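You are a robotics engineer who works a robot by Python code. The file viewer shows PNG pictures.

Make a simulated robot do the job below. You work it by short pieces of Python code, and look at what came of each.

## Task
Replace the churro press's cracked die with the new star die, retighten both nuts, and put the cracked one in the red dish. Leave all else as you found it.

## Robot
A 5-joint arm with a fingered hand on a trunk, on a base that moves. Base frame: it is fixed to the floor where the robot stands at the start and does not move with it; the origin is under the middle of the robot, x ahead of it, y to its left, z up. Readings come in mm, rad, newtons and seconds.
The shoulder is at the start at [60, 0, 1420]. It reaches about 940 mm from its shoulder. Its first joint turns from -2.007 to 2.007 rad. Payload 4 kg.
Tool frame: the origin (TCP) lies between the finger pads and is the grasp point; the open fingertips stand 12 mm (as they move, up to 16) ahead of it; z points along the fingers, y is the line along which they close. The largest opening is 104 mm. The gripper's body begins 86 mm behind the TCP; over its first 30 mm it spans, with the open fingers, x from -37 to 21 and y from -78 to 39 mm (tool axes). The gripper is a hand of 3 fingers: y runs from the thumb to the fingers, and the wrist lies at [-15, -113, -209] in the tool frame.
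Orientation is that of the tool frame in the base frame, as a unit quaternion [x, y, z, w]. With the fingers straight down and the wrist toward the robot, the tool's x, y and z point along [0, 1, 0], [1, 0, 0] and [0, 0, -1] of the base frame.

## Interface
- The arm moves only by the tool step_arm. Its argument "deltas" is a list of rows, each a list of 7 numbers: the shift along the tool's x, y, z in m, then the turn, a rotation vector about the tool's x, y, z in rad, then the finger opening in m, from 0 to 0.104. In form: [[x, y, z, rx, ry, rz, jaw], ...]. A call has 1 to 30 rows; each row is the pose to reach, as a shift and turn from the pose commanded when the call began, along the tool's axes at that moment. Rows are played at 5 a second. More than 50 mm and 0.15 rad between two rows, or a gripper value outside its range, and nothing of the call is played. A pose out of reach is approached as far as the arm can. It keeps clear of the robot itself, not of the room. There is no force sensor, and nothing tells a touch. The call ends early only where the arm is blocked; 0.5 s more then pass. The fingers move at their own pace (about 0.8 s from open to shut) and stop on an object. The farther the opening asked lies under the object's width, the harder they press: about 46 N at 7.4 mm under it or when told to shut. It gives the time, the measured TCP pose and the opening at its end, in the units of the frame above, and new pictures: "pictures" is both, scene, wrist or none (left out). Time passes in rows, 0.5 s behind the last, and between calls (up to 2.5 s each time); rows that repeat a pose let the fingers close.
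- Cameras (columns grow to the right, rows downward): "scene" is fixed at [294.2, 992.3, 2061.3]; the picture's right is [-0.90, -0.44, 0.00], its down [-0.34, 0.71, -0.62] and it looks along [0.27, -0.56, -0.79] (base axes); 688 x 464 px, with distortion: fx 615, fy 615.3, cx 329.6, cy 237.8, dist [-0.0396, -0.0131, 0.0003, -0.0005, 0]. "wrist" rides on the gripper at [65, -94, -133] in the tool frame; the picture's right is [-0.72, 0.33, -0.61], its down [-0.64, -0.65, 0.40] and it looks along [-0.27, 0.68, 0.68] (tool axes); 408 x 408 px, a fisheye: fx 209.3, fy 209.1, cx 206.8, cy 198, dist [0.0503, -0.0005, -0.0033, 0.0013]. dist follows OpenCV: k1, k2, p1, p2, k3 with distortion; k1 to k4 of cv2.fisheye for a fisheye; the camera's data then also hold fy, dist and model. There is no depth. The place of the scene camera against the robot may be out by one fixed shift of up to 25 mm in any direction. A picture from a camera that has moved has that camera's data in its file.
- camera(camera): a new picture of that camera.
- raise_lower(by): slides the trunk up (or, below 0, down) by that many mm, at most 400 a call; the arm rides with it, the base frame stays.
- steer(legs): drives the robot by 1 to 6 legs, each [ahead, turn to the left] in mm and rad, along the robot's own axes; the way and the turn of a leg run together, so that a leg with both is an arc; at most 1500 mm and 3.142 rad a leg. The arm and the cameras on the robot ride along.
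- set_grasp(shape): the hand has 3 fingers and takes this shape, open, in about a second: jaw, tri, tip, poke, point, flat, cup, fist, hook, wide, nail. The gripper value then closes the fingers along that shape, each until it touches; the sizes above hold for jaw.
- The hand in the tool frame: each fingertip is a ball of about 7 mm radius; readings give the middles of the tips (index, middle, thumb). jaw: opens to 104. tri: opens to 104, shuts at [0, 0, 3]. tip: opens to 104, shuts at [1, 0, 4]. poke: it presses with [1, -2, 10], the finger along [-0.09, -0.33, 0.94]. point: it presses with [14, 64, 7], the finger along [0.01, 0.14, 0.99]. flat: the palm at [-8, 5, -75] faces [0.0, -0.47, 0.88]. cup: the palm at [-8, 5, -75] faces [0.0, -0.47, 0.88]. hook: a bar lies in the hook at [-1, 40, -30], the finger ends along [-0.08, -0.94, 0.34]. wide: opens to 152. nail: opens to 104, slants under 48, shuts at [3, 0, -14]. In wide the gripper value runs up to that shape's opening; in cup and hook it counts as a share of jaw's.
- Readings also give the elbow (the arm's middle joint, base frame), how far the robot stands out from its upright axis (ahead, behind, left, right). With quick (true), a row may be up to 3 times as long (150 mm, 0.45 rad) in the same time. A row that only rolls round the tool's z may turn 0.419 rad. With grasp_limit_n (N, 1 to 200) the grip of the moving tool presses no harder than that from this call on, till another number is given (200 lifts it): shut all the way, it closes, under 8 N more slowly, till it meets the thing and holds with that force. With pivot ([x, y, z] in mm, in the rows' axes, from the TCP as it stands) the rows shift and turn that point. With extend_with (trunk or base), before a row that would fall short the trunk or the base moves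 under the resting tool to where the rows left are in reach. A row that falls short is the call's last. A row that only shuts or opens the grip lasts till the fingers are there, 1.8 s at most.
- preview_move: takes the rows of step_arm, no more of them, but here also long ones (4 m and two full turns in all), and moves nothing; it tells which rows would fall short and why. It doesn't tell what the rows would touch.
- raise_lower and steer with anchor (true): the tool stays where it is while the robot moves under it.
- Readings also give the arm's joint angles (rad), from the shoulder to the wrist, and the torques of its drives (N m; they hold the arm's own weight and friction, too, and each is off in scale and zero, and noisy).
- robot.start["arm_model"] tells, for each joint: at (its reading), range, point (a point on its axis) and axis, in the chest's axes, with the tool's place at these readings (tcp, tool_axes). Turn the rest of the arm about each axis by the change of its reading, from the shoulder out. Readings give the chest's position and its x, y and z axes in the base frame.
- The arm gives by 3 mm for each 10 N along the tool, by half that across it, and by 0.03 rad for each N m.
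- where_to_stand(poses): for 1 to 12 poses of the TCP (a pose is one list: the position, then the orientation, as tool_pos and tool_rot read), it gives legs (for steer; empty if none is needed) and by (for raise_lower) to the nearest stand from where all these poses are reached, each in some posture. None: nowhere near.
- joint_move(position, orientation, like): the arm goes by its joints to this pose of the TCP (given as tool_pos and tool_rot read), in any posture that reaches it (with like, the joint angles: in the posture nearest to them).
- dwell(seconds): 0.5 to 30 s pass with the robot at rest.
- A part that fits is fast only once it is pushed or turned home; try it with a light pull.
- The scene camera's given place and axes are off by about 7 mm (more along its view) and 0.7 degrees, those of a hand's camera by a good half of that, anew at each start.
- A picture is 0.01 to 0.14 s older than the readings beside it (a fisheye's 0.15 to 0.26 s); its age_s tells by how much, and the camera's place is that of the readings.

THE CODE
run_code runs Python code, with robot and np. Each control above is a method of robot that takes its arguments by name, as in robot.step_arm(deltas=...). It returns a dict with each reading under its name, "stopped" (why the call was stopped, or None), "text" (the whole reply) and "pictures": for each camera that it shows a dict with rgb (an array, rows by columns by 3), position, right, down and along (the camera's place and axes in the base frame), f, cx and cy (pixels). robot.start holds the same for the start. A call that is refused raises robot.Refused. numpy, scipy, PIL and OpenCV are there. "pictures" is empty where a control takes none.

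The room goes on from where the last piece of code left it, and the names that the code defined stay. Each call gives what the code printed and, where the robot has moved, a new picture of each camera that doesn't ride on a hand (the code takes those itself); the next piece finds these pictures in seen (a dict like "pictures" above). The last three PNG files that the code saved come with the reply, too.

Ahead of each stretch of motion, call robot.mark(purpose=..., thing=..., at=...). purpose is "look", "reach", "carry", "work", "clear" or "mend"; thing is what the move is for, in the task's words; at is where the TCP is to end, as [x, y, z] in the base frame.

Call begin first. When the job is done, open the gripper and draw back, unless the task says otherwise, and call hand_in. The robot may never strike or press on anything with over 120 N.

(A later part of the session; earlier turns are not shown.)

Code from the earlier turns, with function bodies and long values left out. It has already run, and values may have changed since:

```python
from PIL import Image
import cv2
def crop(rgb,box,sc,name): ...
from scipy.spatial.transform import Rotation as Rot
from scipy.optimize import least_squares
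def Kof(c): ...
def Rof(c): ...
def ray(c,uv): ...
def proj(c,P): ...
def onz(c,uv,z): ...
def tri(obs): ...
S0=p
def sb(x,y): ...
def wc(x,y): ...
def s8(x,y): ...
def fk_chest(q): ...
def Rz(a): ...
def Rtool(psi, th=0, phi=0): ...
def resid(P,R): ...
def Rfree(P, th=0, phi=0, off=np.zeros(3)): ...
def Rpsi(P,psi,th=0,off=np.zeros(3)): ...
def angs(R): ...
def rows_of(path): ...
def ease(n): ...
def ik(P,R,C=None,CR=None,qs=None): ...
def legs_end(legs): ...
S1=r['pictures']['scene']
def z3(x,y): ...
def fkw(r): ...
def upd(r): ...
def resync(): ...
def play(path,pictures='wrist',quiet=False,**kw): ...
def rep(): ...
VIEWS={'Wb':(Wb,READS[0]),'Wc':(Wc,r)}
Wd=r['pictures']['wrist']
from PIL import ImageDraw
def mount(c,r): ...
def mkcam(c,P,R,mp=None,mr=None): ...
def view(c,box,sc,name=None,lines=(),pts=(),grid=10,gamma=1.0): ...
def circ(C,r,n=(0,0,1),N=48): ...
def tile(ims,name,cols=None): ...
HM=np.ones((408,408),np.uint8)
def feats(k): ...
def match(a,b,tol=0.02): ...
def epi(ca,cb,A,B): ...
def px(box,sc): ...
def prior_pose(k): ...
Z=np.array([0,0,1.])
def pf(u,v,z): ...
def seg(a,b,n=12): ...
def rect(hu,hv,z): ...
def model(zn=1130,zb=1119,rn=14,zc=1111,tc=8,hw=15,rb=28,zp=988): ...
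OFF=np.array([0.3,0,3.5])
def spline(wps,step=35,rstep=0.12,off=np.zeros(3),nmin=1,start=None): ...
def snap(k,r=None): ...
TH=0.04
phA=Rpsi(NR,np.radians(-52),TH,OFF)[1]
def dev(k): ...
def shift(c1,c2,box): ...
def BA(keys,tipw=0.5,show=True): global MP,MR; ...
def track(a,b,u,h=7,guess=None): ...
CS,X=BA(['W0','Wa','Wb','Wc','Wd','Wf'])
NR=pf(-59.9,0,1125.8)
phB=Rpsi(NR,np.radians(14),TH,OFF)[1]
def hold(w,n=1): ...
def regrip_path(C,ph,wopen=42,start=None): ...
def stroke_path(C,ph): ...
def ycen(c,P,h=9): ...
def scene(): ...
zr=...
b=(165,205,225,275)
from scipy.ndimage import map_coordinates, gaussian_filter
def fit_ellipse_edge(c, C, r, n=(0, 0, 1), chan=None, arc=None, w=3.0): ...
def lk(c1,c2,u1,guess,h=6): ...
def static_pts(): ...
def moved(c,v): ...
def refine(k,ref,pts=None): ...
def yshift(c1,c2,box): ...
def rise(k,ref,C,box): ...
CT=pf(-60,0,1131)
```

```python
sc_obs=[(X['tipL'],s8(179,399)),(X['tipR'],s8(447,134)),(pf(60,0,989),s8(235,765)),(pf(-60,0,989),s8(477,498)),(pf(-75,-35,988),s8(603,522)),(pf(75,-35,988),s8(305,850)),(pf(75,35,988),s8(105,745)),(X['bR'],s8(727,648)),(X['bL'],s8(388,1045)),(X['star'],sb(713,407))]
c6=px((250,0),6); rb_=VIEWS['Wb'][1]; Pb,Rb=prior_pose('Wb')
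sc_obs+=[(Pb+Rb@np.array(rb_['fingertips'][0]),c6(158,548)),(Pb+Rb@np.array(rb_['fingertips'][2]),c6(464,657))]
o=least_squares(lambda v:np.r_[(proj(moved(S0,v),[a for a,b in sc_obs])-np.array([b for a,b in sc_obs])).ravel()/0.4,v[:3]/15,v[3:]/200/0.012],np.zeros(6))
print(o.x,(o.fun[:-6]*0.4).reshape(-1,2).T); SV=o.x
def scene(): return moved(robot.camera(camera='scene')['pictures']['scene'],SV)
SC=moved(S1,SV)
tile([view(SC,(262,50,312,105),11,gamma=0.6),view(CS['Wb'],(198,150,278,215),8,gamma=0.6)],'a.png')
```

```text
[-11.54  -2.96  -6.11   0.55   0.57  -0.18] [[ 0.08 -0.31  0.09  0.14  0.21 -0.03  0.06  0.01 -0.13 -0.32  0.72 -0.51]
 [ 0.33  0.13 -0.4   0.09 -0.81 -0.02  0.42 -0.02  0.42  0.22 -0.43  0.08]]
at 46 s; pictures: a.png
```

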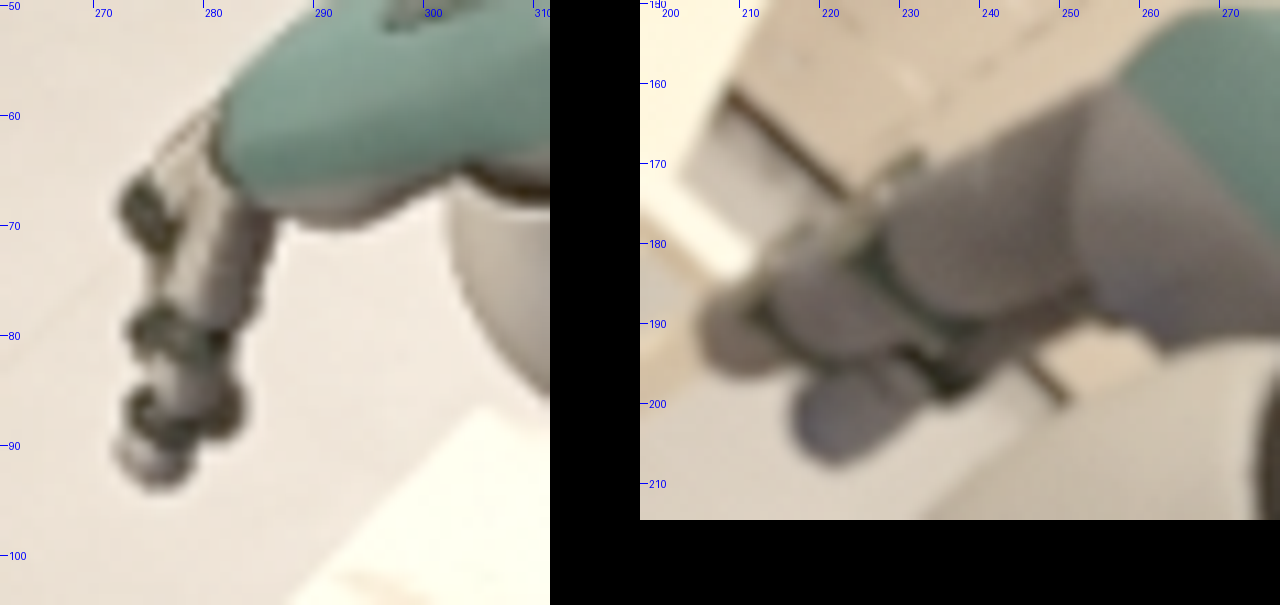

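```python
for n,a,b in [('tip',(276,90.7),(211.3,190.4)),('DIP',(277.5,86),(219,187)),('PIP',(279,79.5),(232,183)),('base',(283,67),(259,174))]:
    P,e=tri([(SC,a),(CS['Wb'],b)]); print(n,Rb.T@(P-Pb),np.round(e,1))
ct=mkcam(Wd,np.zeros(3),np.eye(3))
def on_x(u,x): d=ray(ct,u); return ct['position']+d*(x-ct['position'][0])/d[0]
print('Wf (opening 52)',[on_x(u,x).round(1) for u,x in [((206.4,213),-0.7),((213,205),1),((227,193),4)]])
```

```text
tip [ 4.45 60.55  5.93] [0.2 0.2]
DIP [ 4.84 55.49 -8.48] [0. 0.]
PIP [  2.4   52.4  -24.62] [0.3 0.3]
base [  0.96  41.4  -57.66] [0. 0.]
Wf (opening 52) [array([-0.7, 32.4,  5.3]), array([ 1. , 36.5, -4.3]), array([  4. ,  36.3, -26.3])]
at 46 s; pictures: none, as the robot has not moved
```

```python
IDX=np.array([-0.5,46,3.8]); WS=78
def orbit_path(N,z0,z1,a0,turns,sgn,rho=18.3,phi=0,n_per=12,lead=True):
    n=int(round(abs(turns)*n_per)); path=[]
    for i in range(0 if lead else 1,n+1):
        a=a0+sgn*2*np.pi*i/n_per; Q=np.array([N[0]+rho*np.cos(a),N[1]+rho*np.sin(a),z0+(z1-z0)*i/n]); R=Rfree(Q,0,phi,IDX)[0]; path.append((Q-R@IDX,R,WS))
    return path
def at_idx(N,a,rho,z,phi=0,w=WS):
    Q=np.array([N[0]+rho*np.cos(a),N[1]+rho*np.sin(a),z]); R=Rfree(Q,0,phi,IDX)[0]; return (Q-R@IDX,R,w)
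NR=pf(-59.9,0,1125.8)+[-0.5,0,0]
a0=np.radians(-6)
path=spline([(NR+[0,0,1.7],0.0,0.0,0)],off=OFF,rstep=0.135)
path+=[(path[-1][0],path[-1][1],WS)]
path+=[at_idx(NR,a0,36,1128),at_idx(NR,a0,25,1128.3)]
r=play(path,grasp_limit_n=10); print(r['fingertips'])
```

```text
t 50.4 p [ 804.3  144.4 1132.1] err [-0.66  0.    0.  ] fkerr [-0.96 -0.2  -0.31] roterr [ 0.24 -0.09 -0.13] ang [-5.68 -0.07  0.25] w 76.2 tq [0.41, -15.47, -5.34, -0.55, -0.06]
[[0.0, 46.2, 3.7], [-9.6, -3.7, -47.1], [-0.4, -46.8, 3.0]]
at 50 s; pictures: scene
```

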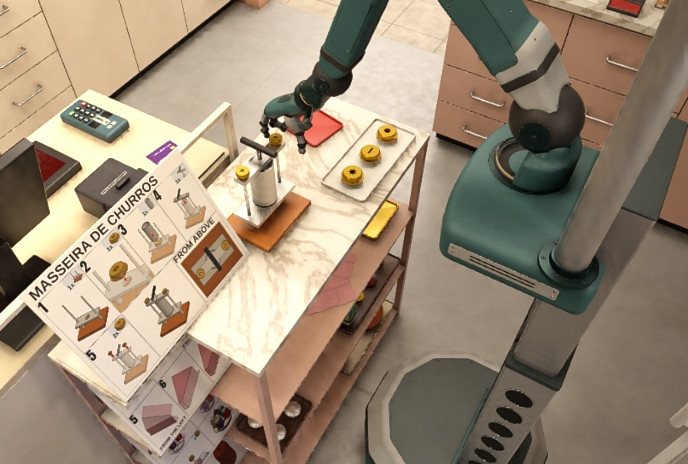

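```python
IDX=np.array([-0.2,46.2,3.7])
snap('k0')
path=orbit_path(NR,1128.3,1129.5,a0,1,+1); path+=[path[-1]]
r=play(path); print(r['fingertips']); snap('k1')
b=(170,190,230,250)
tile([view(CS[k],b,11,gamma=0.8,lines=[circ(pf(-60,0,1131),14)]) for k in ('k0','k1')],'a.png')
```

```text
t 54.3 p [ 797.5  144.3 1135.6] err [-0.57 -0.54  2.4 ] fkerr [-1.17 -0.42  1.2 ] roterr [ 0.4  -0.1  -0.27] ang [-5.84 -0.06  0.41] w 79.3 tq [-0.14, -14.26, -3.63, -0.12, -0.07]
[[0.1, 45.7, 3.6], [-9.6, -3.7, -47.1], [-0.4, -46.8, 3.0]]
at 54 s; pictures: scene, a.png
```

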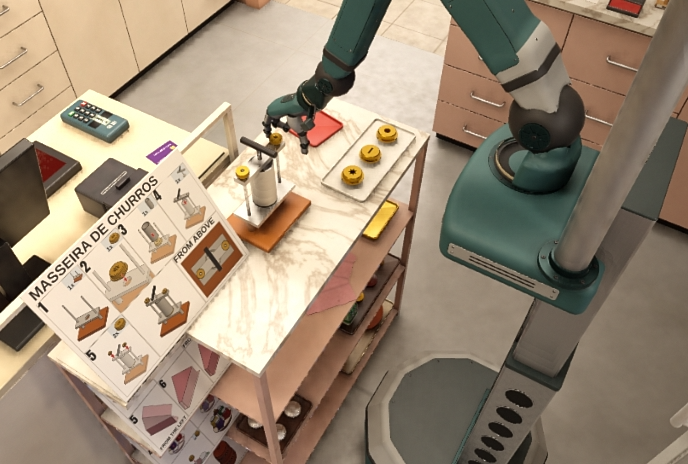

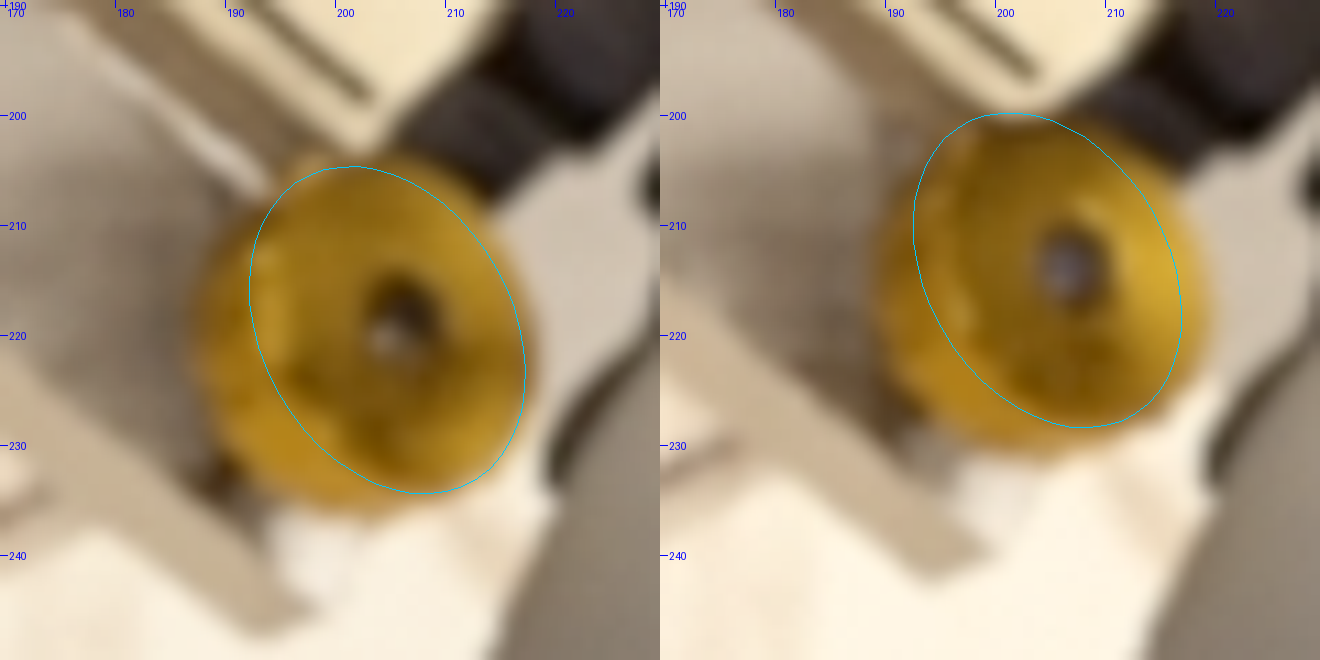

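```python
print(refine('k0','Wh')); print(refine('k1','k0'))
def nut_lines(C,n=(0,0,1)):
    n=np.array(n,float); n/=np.linalg.norm(n); return [circ(C,14,n),circ(C-11*n,14,n),circ(C,4,n)]
b=(170,190,230,250)
tile([view(CS[k],b,11,gamma=0.6,lines=nut_lines(pf(-60,0,1132.5))+[rect(75,14,1112),rect(75,14,1104)]) for k in ('k0','k1')],'a.png')
Sn=scene(); b=(258,122,294,158)
tile([view(x,b,18,lines=nut_lines(pf(-60,0,1131))) for x in (SC,Sn)],'b.png')
```

```text
(array([-5.66, -1.04,  1.84, -3.81, -0.8 ,  6.99]), np.float64(1.701546951799756), 15)
(array([-5.1 , -0.81,  0.97, -3.73, -0.53,  7.19]), np.float64(0.08682608380698298), 15)
at 54 s; pictures: a.png, b.png
```

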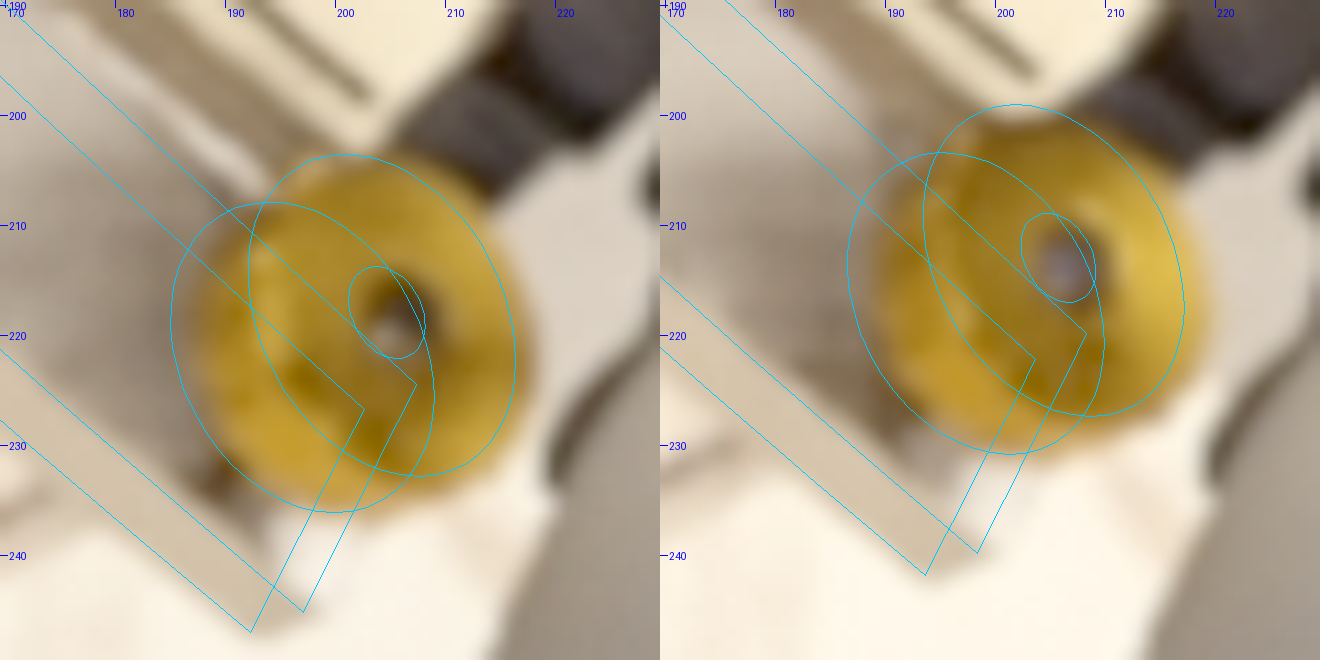

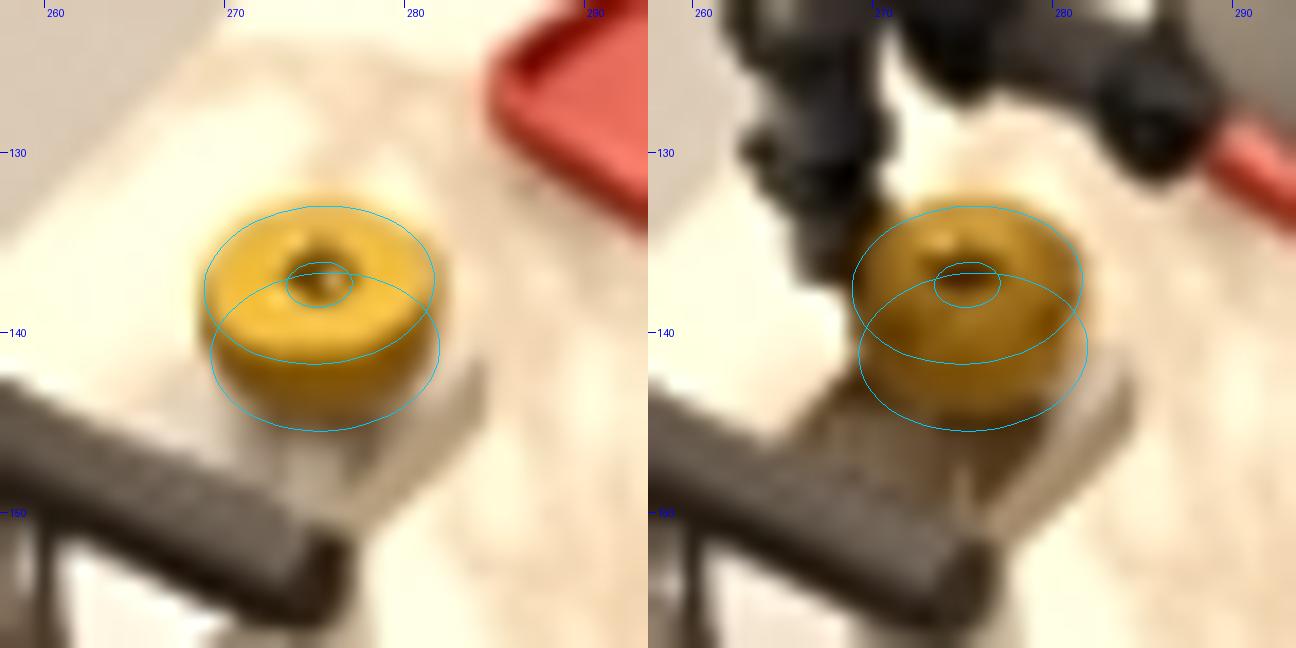

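```python
for k in ('k0','k1'): CS[k]=mkcam(VIEWS[k][0],*prior_pose(k))
robot.mark(purpose='work',thing='right nut: lift off the rod',at=[float(x) for x in NR+[0,0,5]])
def at_c(C,w,th=0,phi=0,off=None):
    off=OFF if off is None else off; C=np.array(C,float); R=Rfree(C,th,phi,off)[0]; return (C-R@off,R,w)
C=NR+[0,0,1.0]
path=[at_idx(NR,a0,28,1128,w=74),at_c(C+[-5,0.5,0],58),at_c(C,44),at_c(C,0)]
r=play(path,grasp_limit_n=9); print(r['fingertips']); snap('k2')
path=[at_c(C+[0,0,2],0),at_c(C+[0,0,5],0),at_c(C+[0,0,5],0)]
r=play(path); print(r['fingertips']); snap('k3')
b=(160,210,225,275)
tile([view(CS[k],b,10,gamma=0.6,lines=nut_lines(pf(-60,0,1132.5))+[rect(75,14,1112),rect(75,14,1104)]) for k in ('k2','k3')],'a.png')
```

```text
t 57.2 p [ 825.2  141.4 1130.8] err [-0.61 -0.37  0.5 ] fkerr [-1.5  -0.18  0.87] roterr [ 0.4  -0.1  -0.23] ang [-5.84 -0.06  0.41] w 23.7 tq [0.27, -16.02, -4.2, -0.55, -0.03]
[[0.4, 18.7, 3.8], [-8.8, -4.2, -51.8], [-0.6, -19.0, 2.5]]
t 58.1 p [ 825.4  140.2 1132.5] err [-0.41 -1.57 -2.8 ] fkerr [-2.56 -0.15 -2.87] roterr [ 0.17  0.15 -0.31] ang [-5.91  0.17  0.15] w 22.9 tq [0.33, -19.88, -7.5, -1.53, 0.04]
[[0.4, 18.7, 3.8], [-8.7, -2.3, -58.0], [1.6, -19.7, 2.9]]
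at 58 s; pictures: scene, a.png
```

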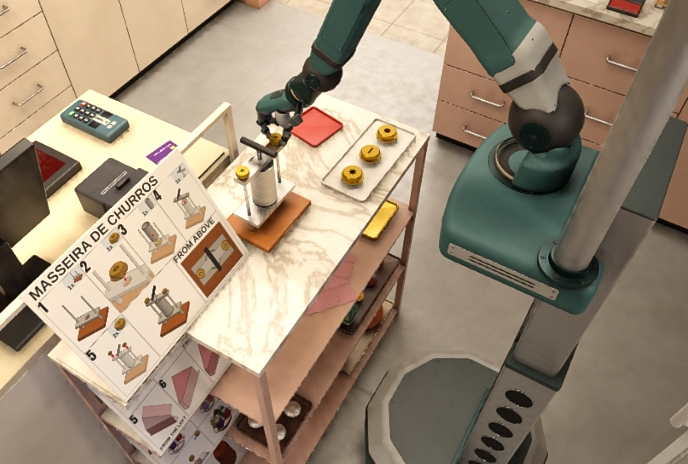

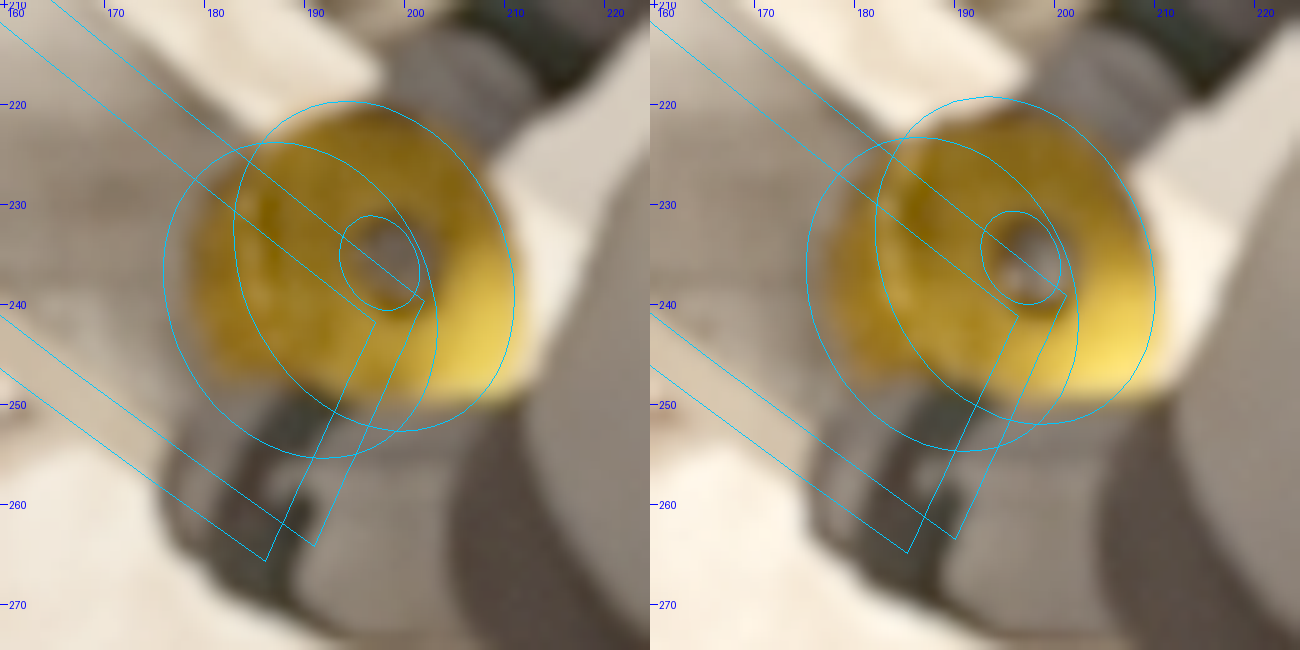

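```python
def prof(c,P,z0=-25,z1=20):
    zs=np.arange(z0,z1,0.25); out=0
    for dv in (-4,-2,0,2,4):
        u=proj(c,np.array(P)+np.outer(zs,Z)+dv*c['right']); out=out+np.stack([map_coordinates(c['rgb'][...,j].astype(float),[u[:,1],u[:,0]],order=3) for j in range(3)],1)/5
    return zs,out
S3=scene()
import matplotlib
```

```text
Traceback (most recent call last):
  File "code34", line 8, in <module>
    import matplotlib
ModuleNotFoundError: No module named 'matplotlib'
at 58 s; pictures: none, as the robot has not moved
```

```python
for nm,c in (('start',moved(S0,SV)),('S1',SC),('orbit',Sn),('now',S3)):
    for N in (pf(-60,0,1131),pf(60,0,1131)):
        zs,o=prof(c,N,-30,25); y=o[:,2]; g=np.gradient(y,zs); k=zs>5; j=np.argmax(g*k)
        print(nm,'top edge',zs[j],end=' | ')
    print()
tile([view(x,(258,122,294,158),12) for x in (SC,Sn,S3)],'b.png')
```

```text
start top edge 13.75 | start top edge 15.75 | 
S1 top edge 13.75 | S1 top edge 15.75 | 
orbit top edge 14.25 | orbit top edge 15.75 | 
now top edge 14.25 | now top edge 15.75 |
at 58 s; pictures: b.png
```

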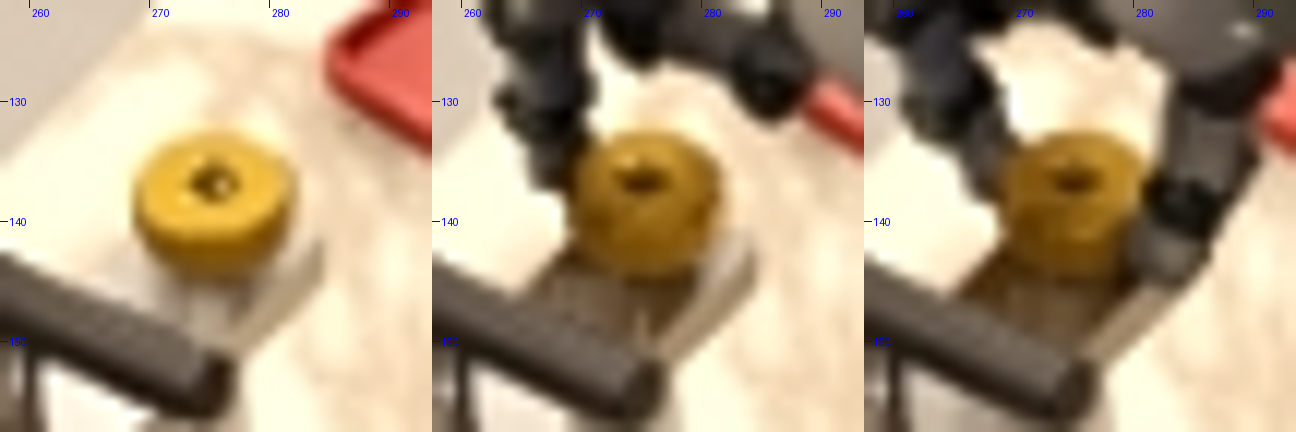

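```python
robot.mark(purpose='work',thing='right nut: loosen',at=[float(x) for x in NR])
C=NR+[0,0,1.0]
path=[at_c(C,42)]+spline([(C,TH,phA,42)],off=OFF,rstep=0.135,start=(C,0,0,42)); path+=[(path[-1][0],path[-1][1],0)]
r=play(path,grasp_limit_n=12); print(r['fingertips']); snap('Wk')
for k in ('Wi','Wj','Wk'): rise(k,'Wg',CT,(170,217,213,251))
tile([view(CS[k],(172,215,217,265),10,gamma=0.7) for k in ('Wg','Wj','Wk')],'b.png',3)
```

```text
t 62.2 p [ 821.8  140.5 1129. ] err [-2.01  0.13 -0.11] fkerr [-1.98 -0.13  0.61] roterr [ 0.22 -0.06 -0.21] ang [-52.26   2.43  44.14] w 22.7 tq [-0.66, -16.2, -3.55, -0.87, -0.03]
[[1.1, 19.6, 3.8], [-8.3, -3.4, -51.6], [-0.3, -19.0, 3.4]]
Wi rise [0.23] res [-0.55  0.13] pose [-0.99 -1.45  0.1 ] 0.14 12
Wj rise [0.94] res [-0.81  0.18] pose [-1.18 -0.58  1.08] 0.1 12
Wk rise [1.62] res [-0.99  0.23] pose [-1.04 -1.05  0.92] 0.24 12
at 62 s; pictures: scene, b.png
```

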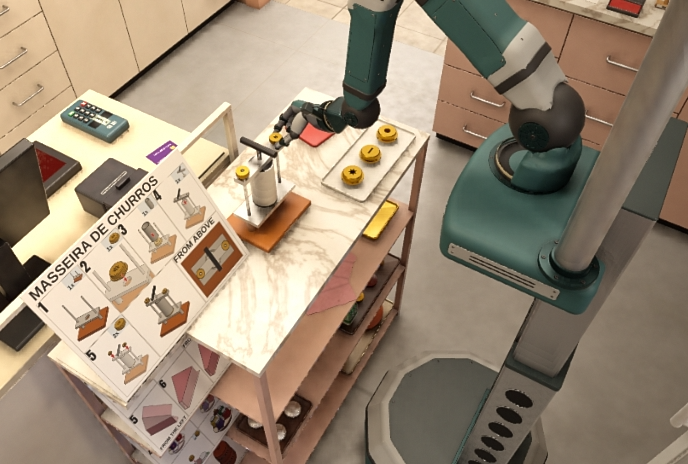

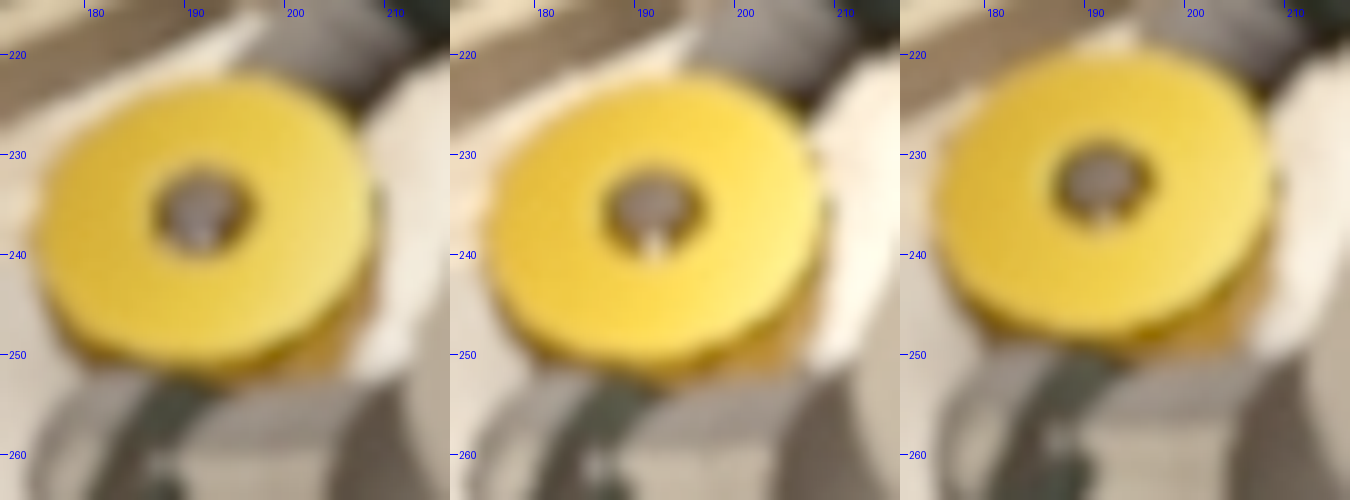

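```python
def sat_img(c):
    a=c['rgb'].astype(float); return (a[...,1]-a[...,2])/(a[...,0]+10)
def blob(c,u,h=6):
    x0,y0=int(round(u[0]))-h,int(round(u[1]))-h; S=sat_img(c)[y0:y0+2*h+1,x0:x0+2*h+1]; m=np.clip(0.45-S,0,None); yy,xx=np.mgrid[:2*h+1,:2*h+1]
    return np.array([x0+(m*xx).sum()/m.sum(),y0+(m*yy).sum()/m.sum()]),m.sum()
def ell(c,C):
    e=fit_ellipse_edge(c,C,13.7,chan=lambda a:(a[...,1]-a[...,2])); e=e[e[:,2]>np.percentile(e[:,2],25)]
    E=cv2.fitEllipse(e[:,:2].astype(np.float32)); return np.array(E[0]),np.array(E[1])
ims=[]
for k in ('Wf','Wg','Wi','Wj','Wk'):
    c=CS[k]; ce,ax=ell(c,CT+[0,0,0.5]); bb,m=blob(c,ce+[0,-1]); print(k,ce,ax,bb-ce,round(m,1),'rod vs model',bb-proj(c,pf(-60,0,1133.8)),'nut vs model',ce-proj(c,CT))
    x,y=np.round(ce).astype(int); ims.append(view(c,(x-8,y-9,x+8,y+7),17,grid=0))
for k in ('Wh','h0','h1','k2','k3'):
    c=CS[k]; x,y=np.round(proj(c,CT+[0,0,1])).astype(int); ims.append(view(c,(x-8,y-8,x+8,y+8),17,grid=0,gamma=0.6))
tile(ims,'a.png',5)
```

```text
Wf [195.58 247.49] [27.09 31.68] [-0.32 -1.7 ] 9.8 rod vs model [0.02 0.43] nut vs model [-0.04  0.46]
Wg [192.05 236.64] [27.89 34.29] [-0.62 -0.68] 11.4 rod vs model [-0.39  1.15] nut vs model [-0.2  -0.12]
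Wi [191.15 237.29] [28.18 34.41] [-0.23 -1.52] 7.8 rod vs model [0.57 0.34] nut vs model [ 0.34 -0.09]
Wj [192.03 236.6 ] [27.87 34.15] [-0.26 -1.  ] 8.4 rod vs model [0.51 0.01] nut vs model [ 0.34 -0.92]
Wk [191.93 233.75] [28.37 34.21] [-0.27 -0.96] 7.5 rod vs model [ 0.65 -0.49] nut vs model [ 0.47 -1.48]
at 62 s; pictures: a.png
```

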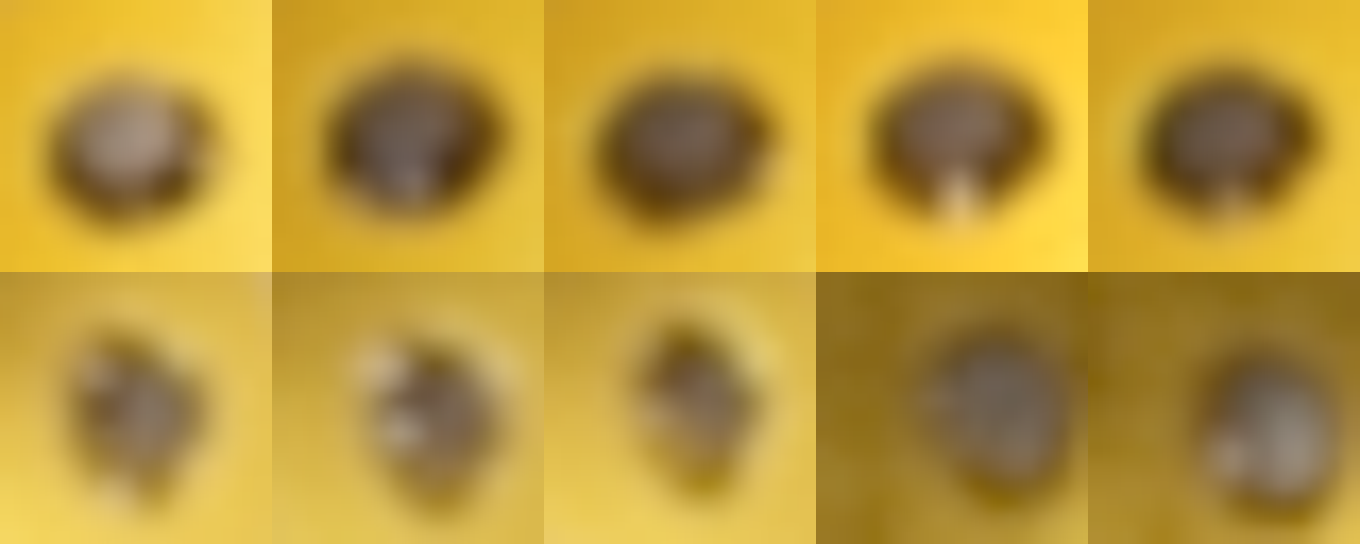

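```python
def fit_nut(c,C):
    # place of the nut's top circle across the view, from its yellow outline
    e=fit_ellipse_edge(c,C,13.7,chan=lambda a:60*(a[...,1]-a[...,2])/(a[...,0]+30))
    return e
def unwrap(c,C,r=13.5,a=np.arange(60,300,1.0),zs=np.arange(4,-14,-0.25)):
    A,Zs=np.meshgrid(np.radians(a),zs); P=np.stack([C[0]+r*np.cos(A),C[1]+r*np.sin(A),C[2]+Zs],-1).reshape(-1,3); u=proj(c,P)
    o=np.stack([map_coordinates(c['rgb'][...,j].astype(float),[u[:,1],u[:,0]],order=3) for j in range(3)],1).reshape(*A.shape,3)
    return o
def recentre(c,C,uv):
    d=ray(c,uv); return c['position']+d*np.linalg.norm(C-c['position'])
cen={'Wh':(199.9,239.6),'h0':(198.3,239.3),'h1':(198.8,238.2),'k0':(205.7,218.8),'k1':(207.0,214.3),'k2':(198.2,236.0),'k3':(197.0,236.0)}
ims=[]
for k,uv in cen.items():
    o=unwrap(CS[k],recentre(CS[k],CT,uv),a=np.arange(70,220,0.25),zs=np.arange(2,-12,-0.125)); g=o[...,:2].mean(-1); g=g/gaussian_filter(g,(6,60)); 
    im=Image.fromarray(np.hstack([np.clip(o*1.3,0,255),np.repeat(np.clip(128+(g-1)*700,0,255)[...,None],3,2)]).astype(np.uint8)); ImageDraw.Draw(im).text((3,3),k,fill=(0,0,255)); ims.append(im)
tile(ims,'a.png',1)
```

```text
at 62 s; pictures: a.png
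```

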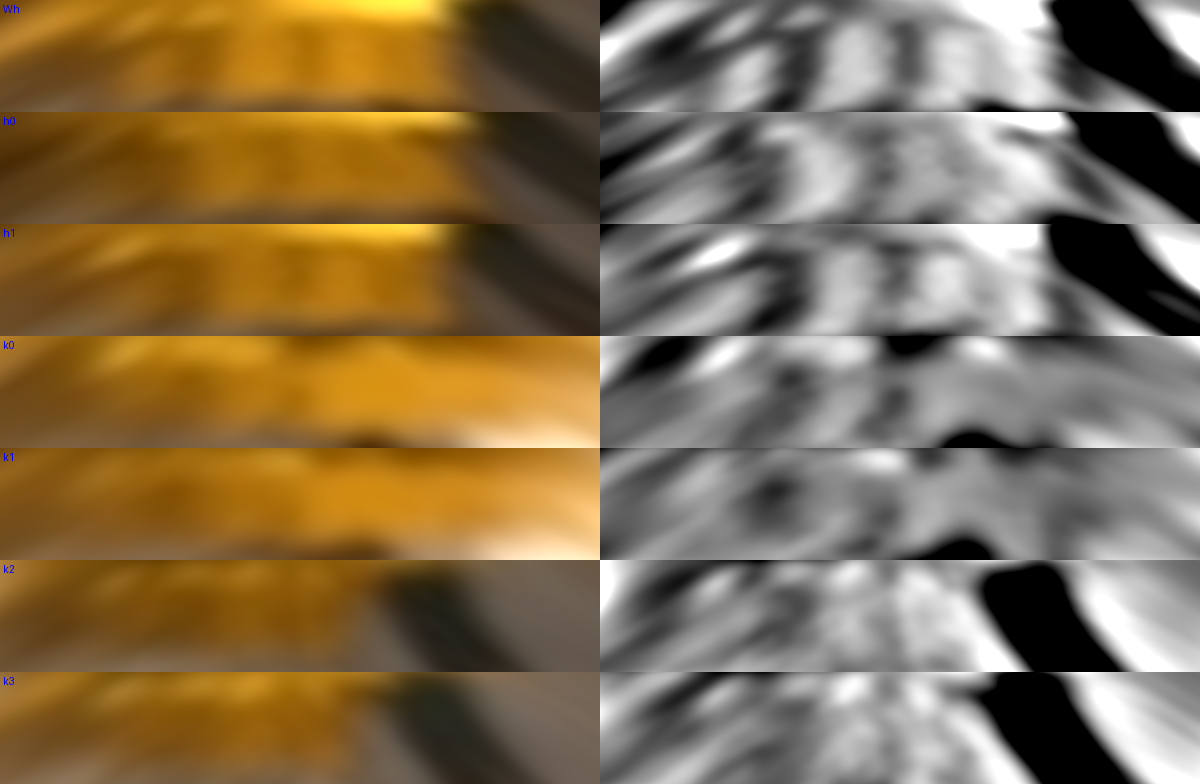

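```python
path=spline([(NR+[0,0,1.0],0.0,0.0,0)],off=OFF,rstep=0.135)
path+=[(path[-1][0],path[-1][1],WS)]
path+=[at_idx(NR,a0,36,1126.5),at_idx(NR,a0,23,1126.3)]
o=orbit_path(NR,1126.3,1127.3,a0,2,+1,rho=15.5)
r=play(path+o[:13],pictures=None); print(r['fingertips'])
r=play(o[13:]+[o[-1]]); print(r['fingertips']); snap('k4')
S4=scene()
for nm,c in (('now',S4),):
    for N in (pf(-60,0,1131),pf(60,0,1131)):
        zs,o=prof(c,N,-30,25); y=o[:,2]; g=np.gradient(y,zs); k=zs>5; j=np.argmax(g*k); print(nm,'top edge',zs[j],end=' | ')
b=(170,185,230,245)
tile([view(CS[k],b,11,gamma=0.7) for k in ('k1','k4')],'a.png')
tile([view(x,(258,122,294,158),12) for x in (SC,Sn,S4)],'b.png')
```

```text
t 68.9 p [ 795.1  145.9 1130.6] err [-0.19  0.77  0.1 ] fkerr [-1.19 -0.22  0.1 ] roterr [ 0.32 -0.02 -0.43] ang [-6.    0.02  0.32] w 79.8 tq [-0.61, -15.0, -4.24, -0.39, -0.01]
[[0.5, 51.2, 3.0], [-8.6, -4.3, -48.2], [0.2, -46.9, 2.6]]
t 72.0 p [ 796.6  143.3 1131.9] err [ 1.31 -1.83  0.9 ] fkerr [-0.5  -0.99  0.66] roterr [ 0.15 -0.33 -0.27] ang [-5.84 -0.32  0.18] w 78.9 tq [-0.41, -14.38, -2.68, 0.23, 0.02]
[[0.0, 49.2, 2.7], [-8.6, -4.3, -48.2], [0.2, -46.9, 2.6]]
now top edge 16.75 | now top edge 15.75 |
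at 72 s; pictures: scene, a.png, b.png
```

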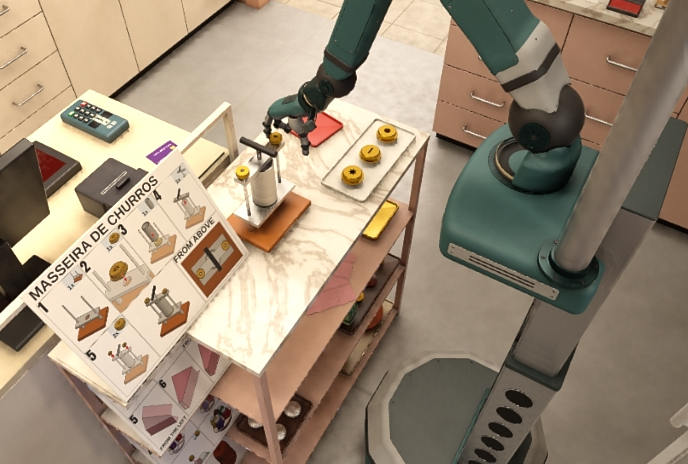

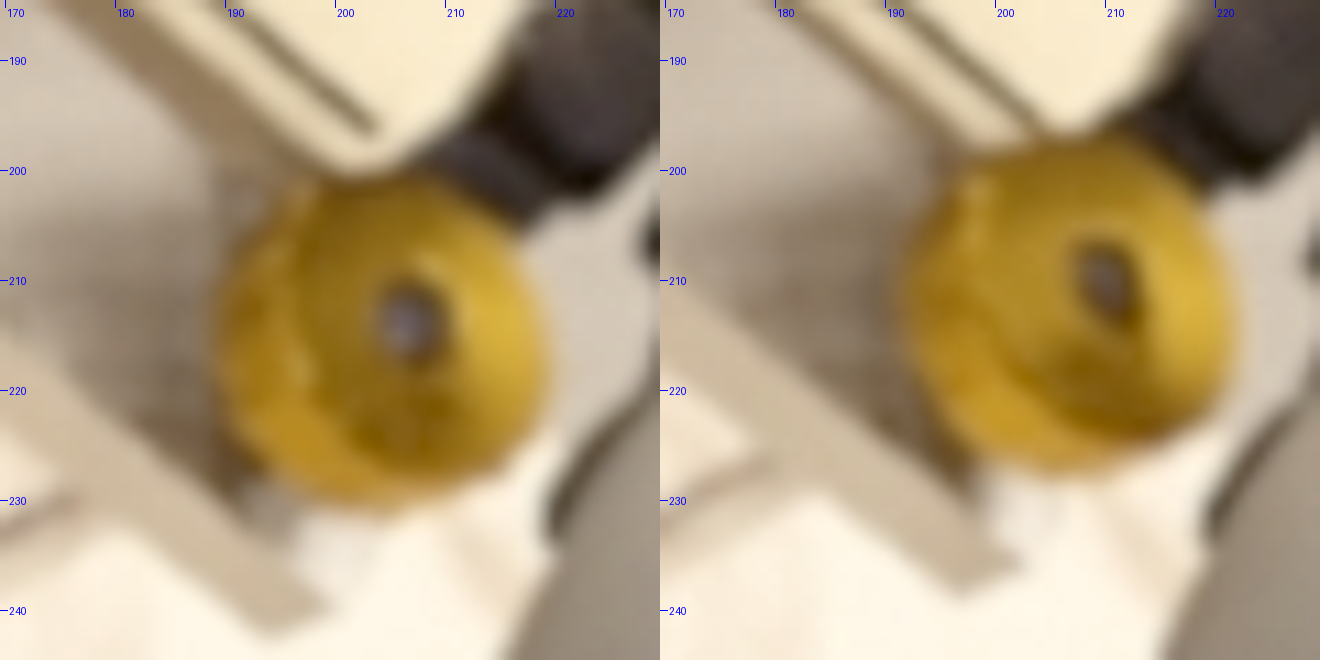

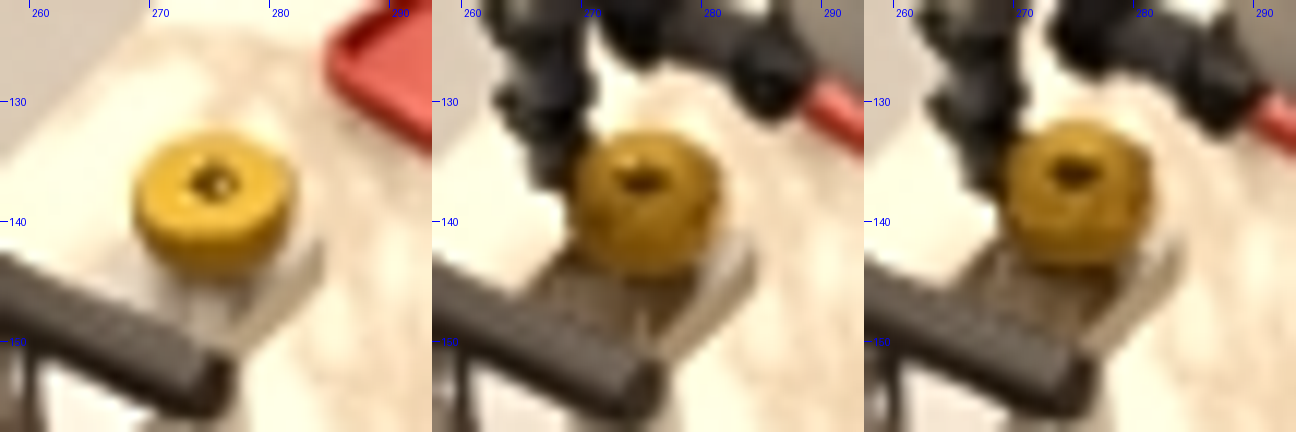

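```python
for nm,bx in [('nut',(269,129,283,144)),('bar end',(278,140,288,152)),('handle R',(264,146,281,159)),('handle L',(236,133,252,148)),('left nut',(232,162,254,184)),('barrel top',(256,158,276,174)),('barrel foot',(250,195,280,210)),('base',(255,225,290,256)),('base2',(290,190,316,220))]:
    out=[]
    for a,b in ((SC,Sn),(Sn,S4)):
        try: out.append(shift(a,b,bx)[0])
        except Exception as e: out.append(None)
    print(nm,out)
refine('k4','k1'); d=yshift(CS['k1'],CS['k4'],(185,192,226,234)); print('nut shift',d,'expected if still',proj(CS['k4'],CT)-proj(CS['k1'],CT),'per mm z',proj(CS['k4'],CT+Z)-proj(CS['k4'],CT))
for nm,P,h in [('bar corner',pf(-75,-14,1108),8),('handle near',pf(0,-44,1152),12),('left nut',pf(60,0,1131),16),('barrel rim',pf(-10,-27,1103),10)]:
    u=proj(CS['k1'],P); u2,_=lk(CS['k1'],CS['k4'],[u],[proj(CS['k4'],P)],h); print(nm,u2[0]-u,proj(CS['k4'],P)-u)
tile([view(x,(228,125,294,191),10) for x in (Sn,S4)],'b.png')
```

```text
nut [array([ 2.29, -0.34], dtype=float32), array([ 0.05, -0.52], dtype=float32)]
bar end [array([-0.53,  1.06], dtype=float32), array([-0.75, -0.44], dtype=float32)]
handle R [array([-0.41,  0.32], dtype=float32), array([-0.11, -0.49], dtype=float32)]
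handle L [array([0.09, 0.24], dtype=float32), array([-0.37,  0.04], dtype=float32)]
left nut [array([-0.15,  0.12], dtype=float32), array([-0.07, -0.02], dtype=float32)]
barrel top [array([0.23, 0.13], dtype=float32), array([-0.2 , -0.04], dtype=float32)]
barrel foot [array([0.09, 0.18], dtype=float32), array([-0.01, -0.02], dtype=float32)]
base [array([ 0.1 , -0.06], dtype=float32), array([ 0.02, -0.02], dtype=float32)]
base2 [array([ 0.02, -0.03], dtype=float32), array([0.01, 0.02], dtype=float32)]
nut shift [ 2.66 -3.5 ] expected if still [ 1.94 -2.37] per mm z [ 0.67 -0.39]
bar corner [ 2.89 -3.73] [ 1.69 -2.21]
handle near [ 3.19 -2.12] [ 3.07 -3.62]
left nut [ 1.92 -2.79] [ 2.41 -2.95]
barrel rim [ 2.14 -2.82] [ 1.91 -2.63]
at 72 s; pictures: b.png
```

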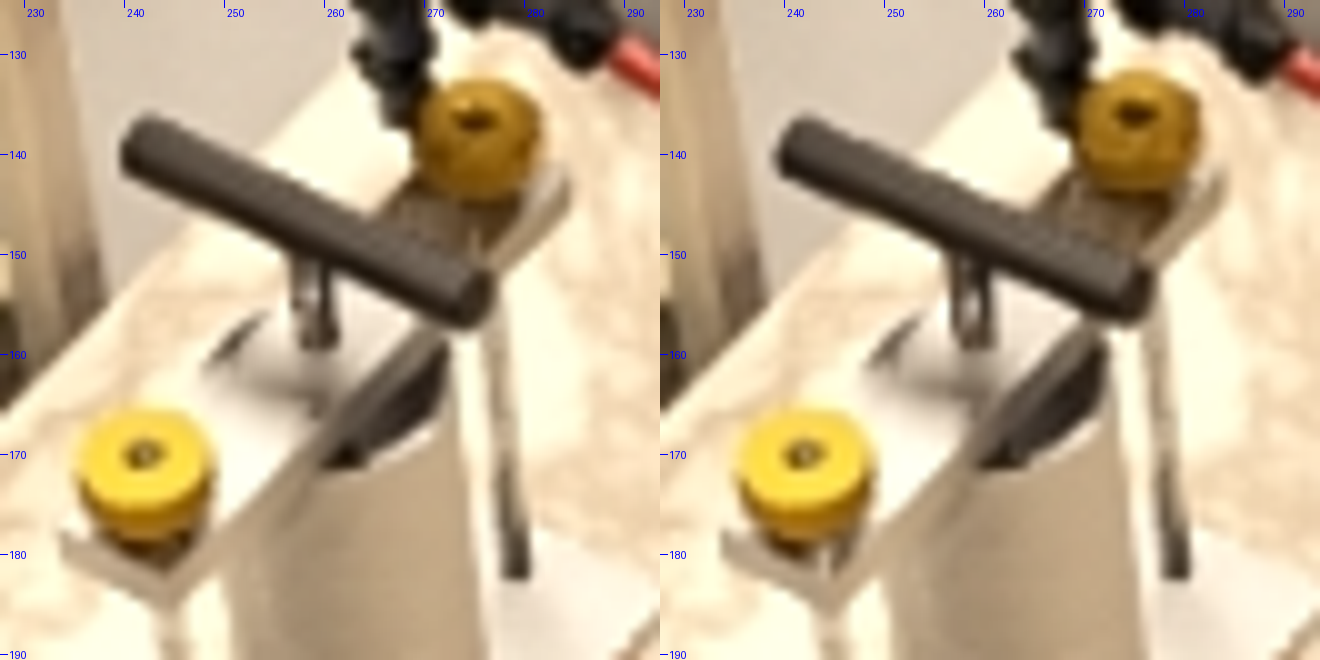

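```python
def static_pts():
    return np.array([pf(60,0,989),pf(-60,0,989),pf(75,-35,988),pf(-75,-35,988),X['bL'],X['bR'],pf(60,0,1132),X['sheet'],X['star'],pf(-75,35,988),np.array([690.5,-87.5,950.])])
def top_edge(c,N):
    zs,o=prof(c,N,-30,45); y=o[:,2]; g=np.gradient(y,zs); yel=(o[:,1]-o[:,2])/(o[:,0]+20); j0=np.where(yel>0.45)[0].max(); k=(np.abs(np.arange(len(zs))-j0)<20); return zs[np.argmax(g*k)]
def nut_rise(k,ref,C):
    o=refine(k,ref); u=proj(CS[ref],C); x,y=np.round(u).astype(int); d=yshift(CS[ref],CS[k],(x-22,y-20,x+20,y+22)); tgt=u+d
    s_=least_squares(lambda z:proj(CS[k],C+[0,0,z[0]])-tgt,[0.]); print(k,'rise',s_.x.round(2),'res',s_.fun,'fit',round(o[1],2),o[2]); return s_.x[0]
nut_rise('k4','k1',CT+Z)
o=orbit_path(NR,1127.5,1130,a0,2,+1,rho=15.5,lead=False)
r=play(o+[o[-1]]); print(r['fingertips']); snap('k5'); S5=scene()
print('scene rise',top_edge(S5,CT)-13.75); nut_rise('k5','k4',CT+3*Z)
b=(170,185,230,245)
tile([view(CS[k],b,11,gamma=0.7) for k in ('k4','k5')],'a.png')
tile([view(x,(258,120,294,156),12) for x in (SC,S4,S5)],'b.png')
```

```text
k4 rise [1.41] res [0.34 0.59] fit 0.08 11
t 77.5 p [ 796.8  146.5 1133.3] err [ 1.51  1.37 -0.4 ] fkerr [0.39 0.53 1.41] roterr [ 0.33  0.15 -0.02] ang [-5.59  0.18  0.32] w 78.7 tq [0.41, -14.16, -3.44, 0.33, -0.11]
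[[-0.3, 50.0, 2.8], [-8.6, -4.3, -48.2], [0.2, -46.9, 2.6]]
scene rise 2.0
k5 rise [1.73] res [-0.2  -0.35] fit 0.11 11
at 77 s; pictures: scene, a.png, b.png
```

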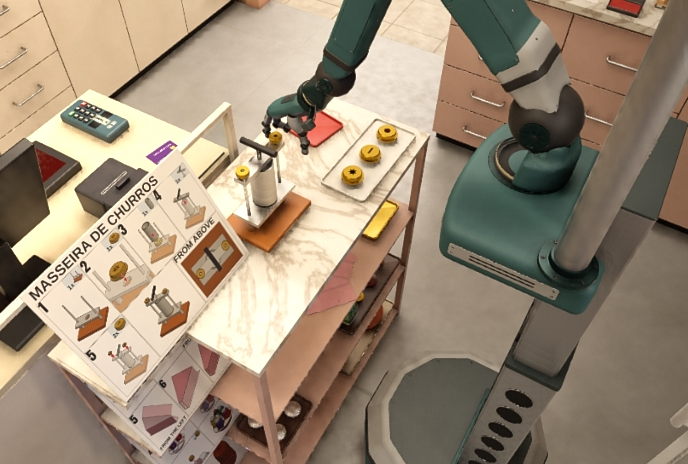

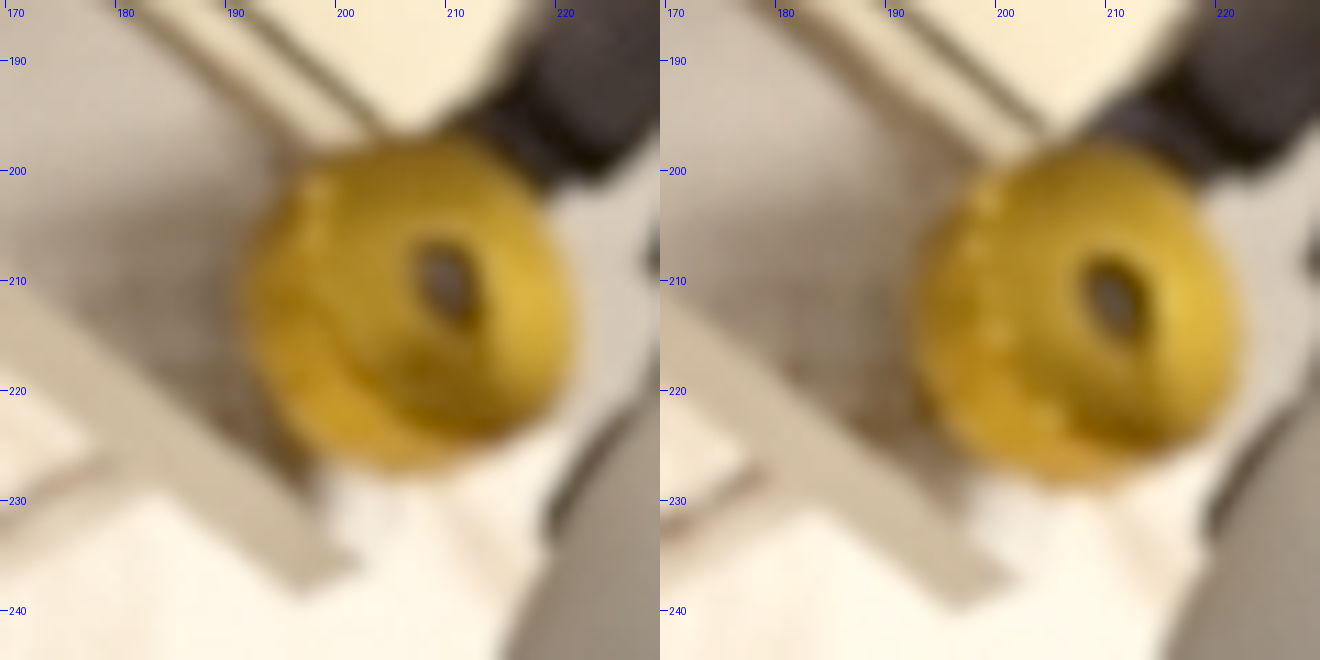

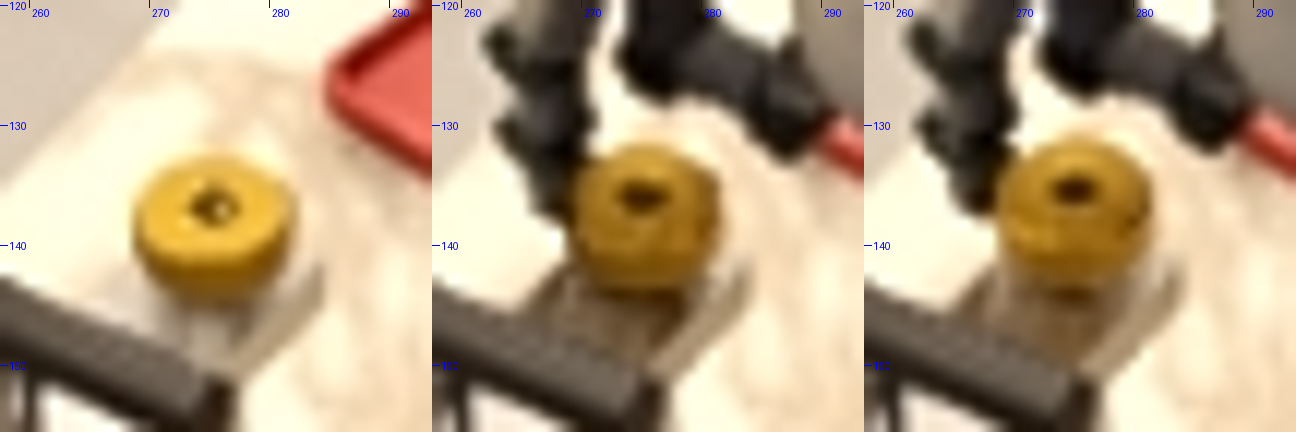

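```python
def top_edge(c,N):
    zs,o=prof(c,N,-30,45); y=o[:,2]; g=np.gradient(y,zs); return zs[np.argmax(g*(zs>8))]
print([top_edge(x,CT)-13.75 for x in (S4,S5)])
zr=4.6; last='k5'; ks=['k5']; Ss=[S5]
for i in range(2):
    o=orbit_path(NR,1126+zr,1126+zr+1.7,a0,2,+1,rho=15.5,lead=False)
    r=play(o+[o[-1]]); k='k%d'%(6+i); snap(k); Ss.append(scene()); ks.append(k)
    d=nut_rise(k,last,CT+zr*Z); zr+=d; last=k; print(r['fingertips'][0],'total',zr,'scene',top_edge(Ss[-1],CT)-13.75)
    if d<0.8: break
tile([view(CS[k],(180,185,230,245),9,gamma=0.7) for k in ks],'a.png')
tile([view(x,(258,120,294,156),12) for x in Ss],'b.png')
```

```text
[np.float64(3.0), np.float64(4.0)]
t 83.0 p [ 795.5  143.5 1136.1] err [ 0.21 -1.63  0.1 ] fkerr [-0.11 -0.98  0.72] roterr [ 0.32 -0.18 -0.43] ang [-6.   -0.14  0.33] w 80.0 tq [-0.32, -13.95, -3.6, -0.06, 0.0]
k6 rise [0.43] res [-0.28 -0.48] fit 0.09 11
[0.7, 48.9, 3.5] total 5.034444768134822 scene 4.75
at 83 s; pictures: scene, a.png, b.png
```

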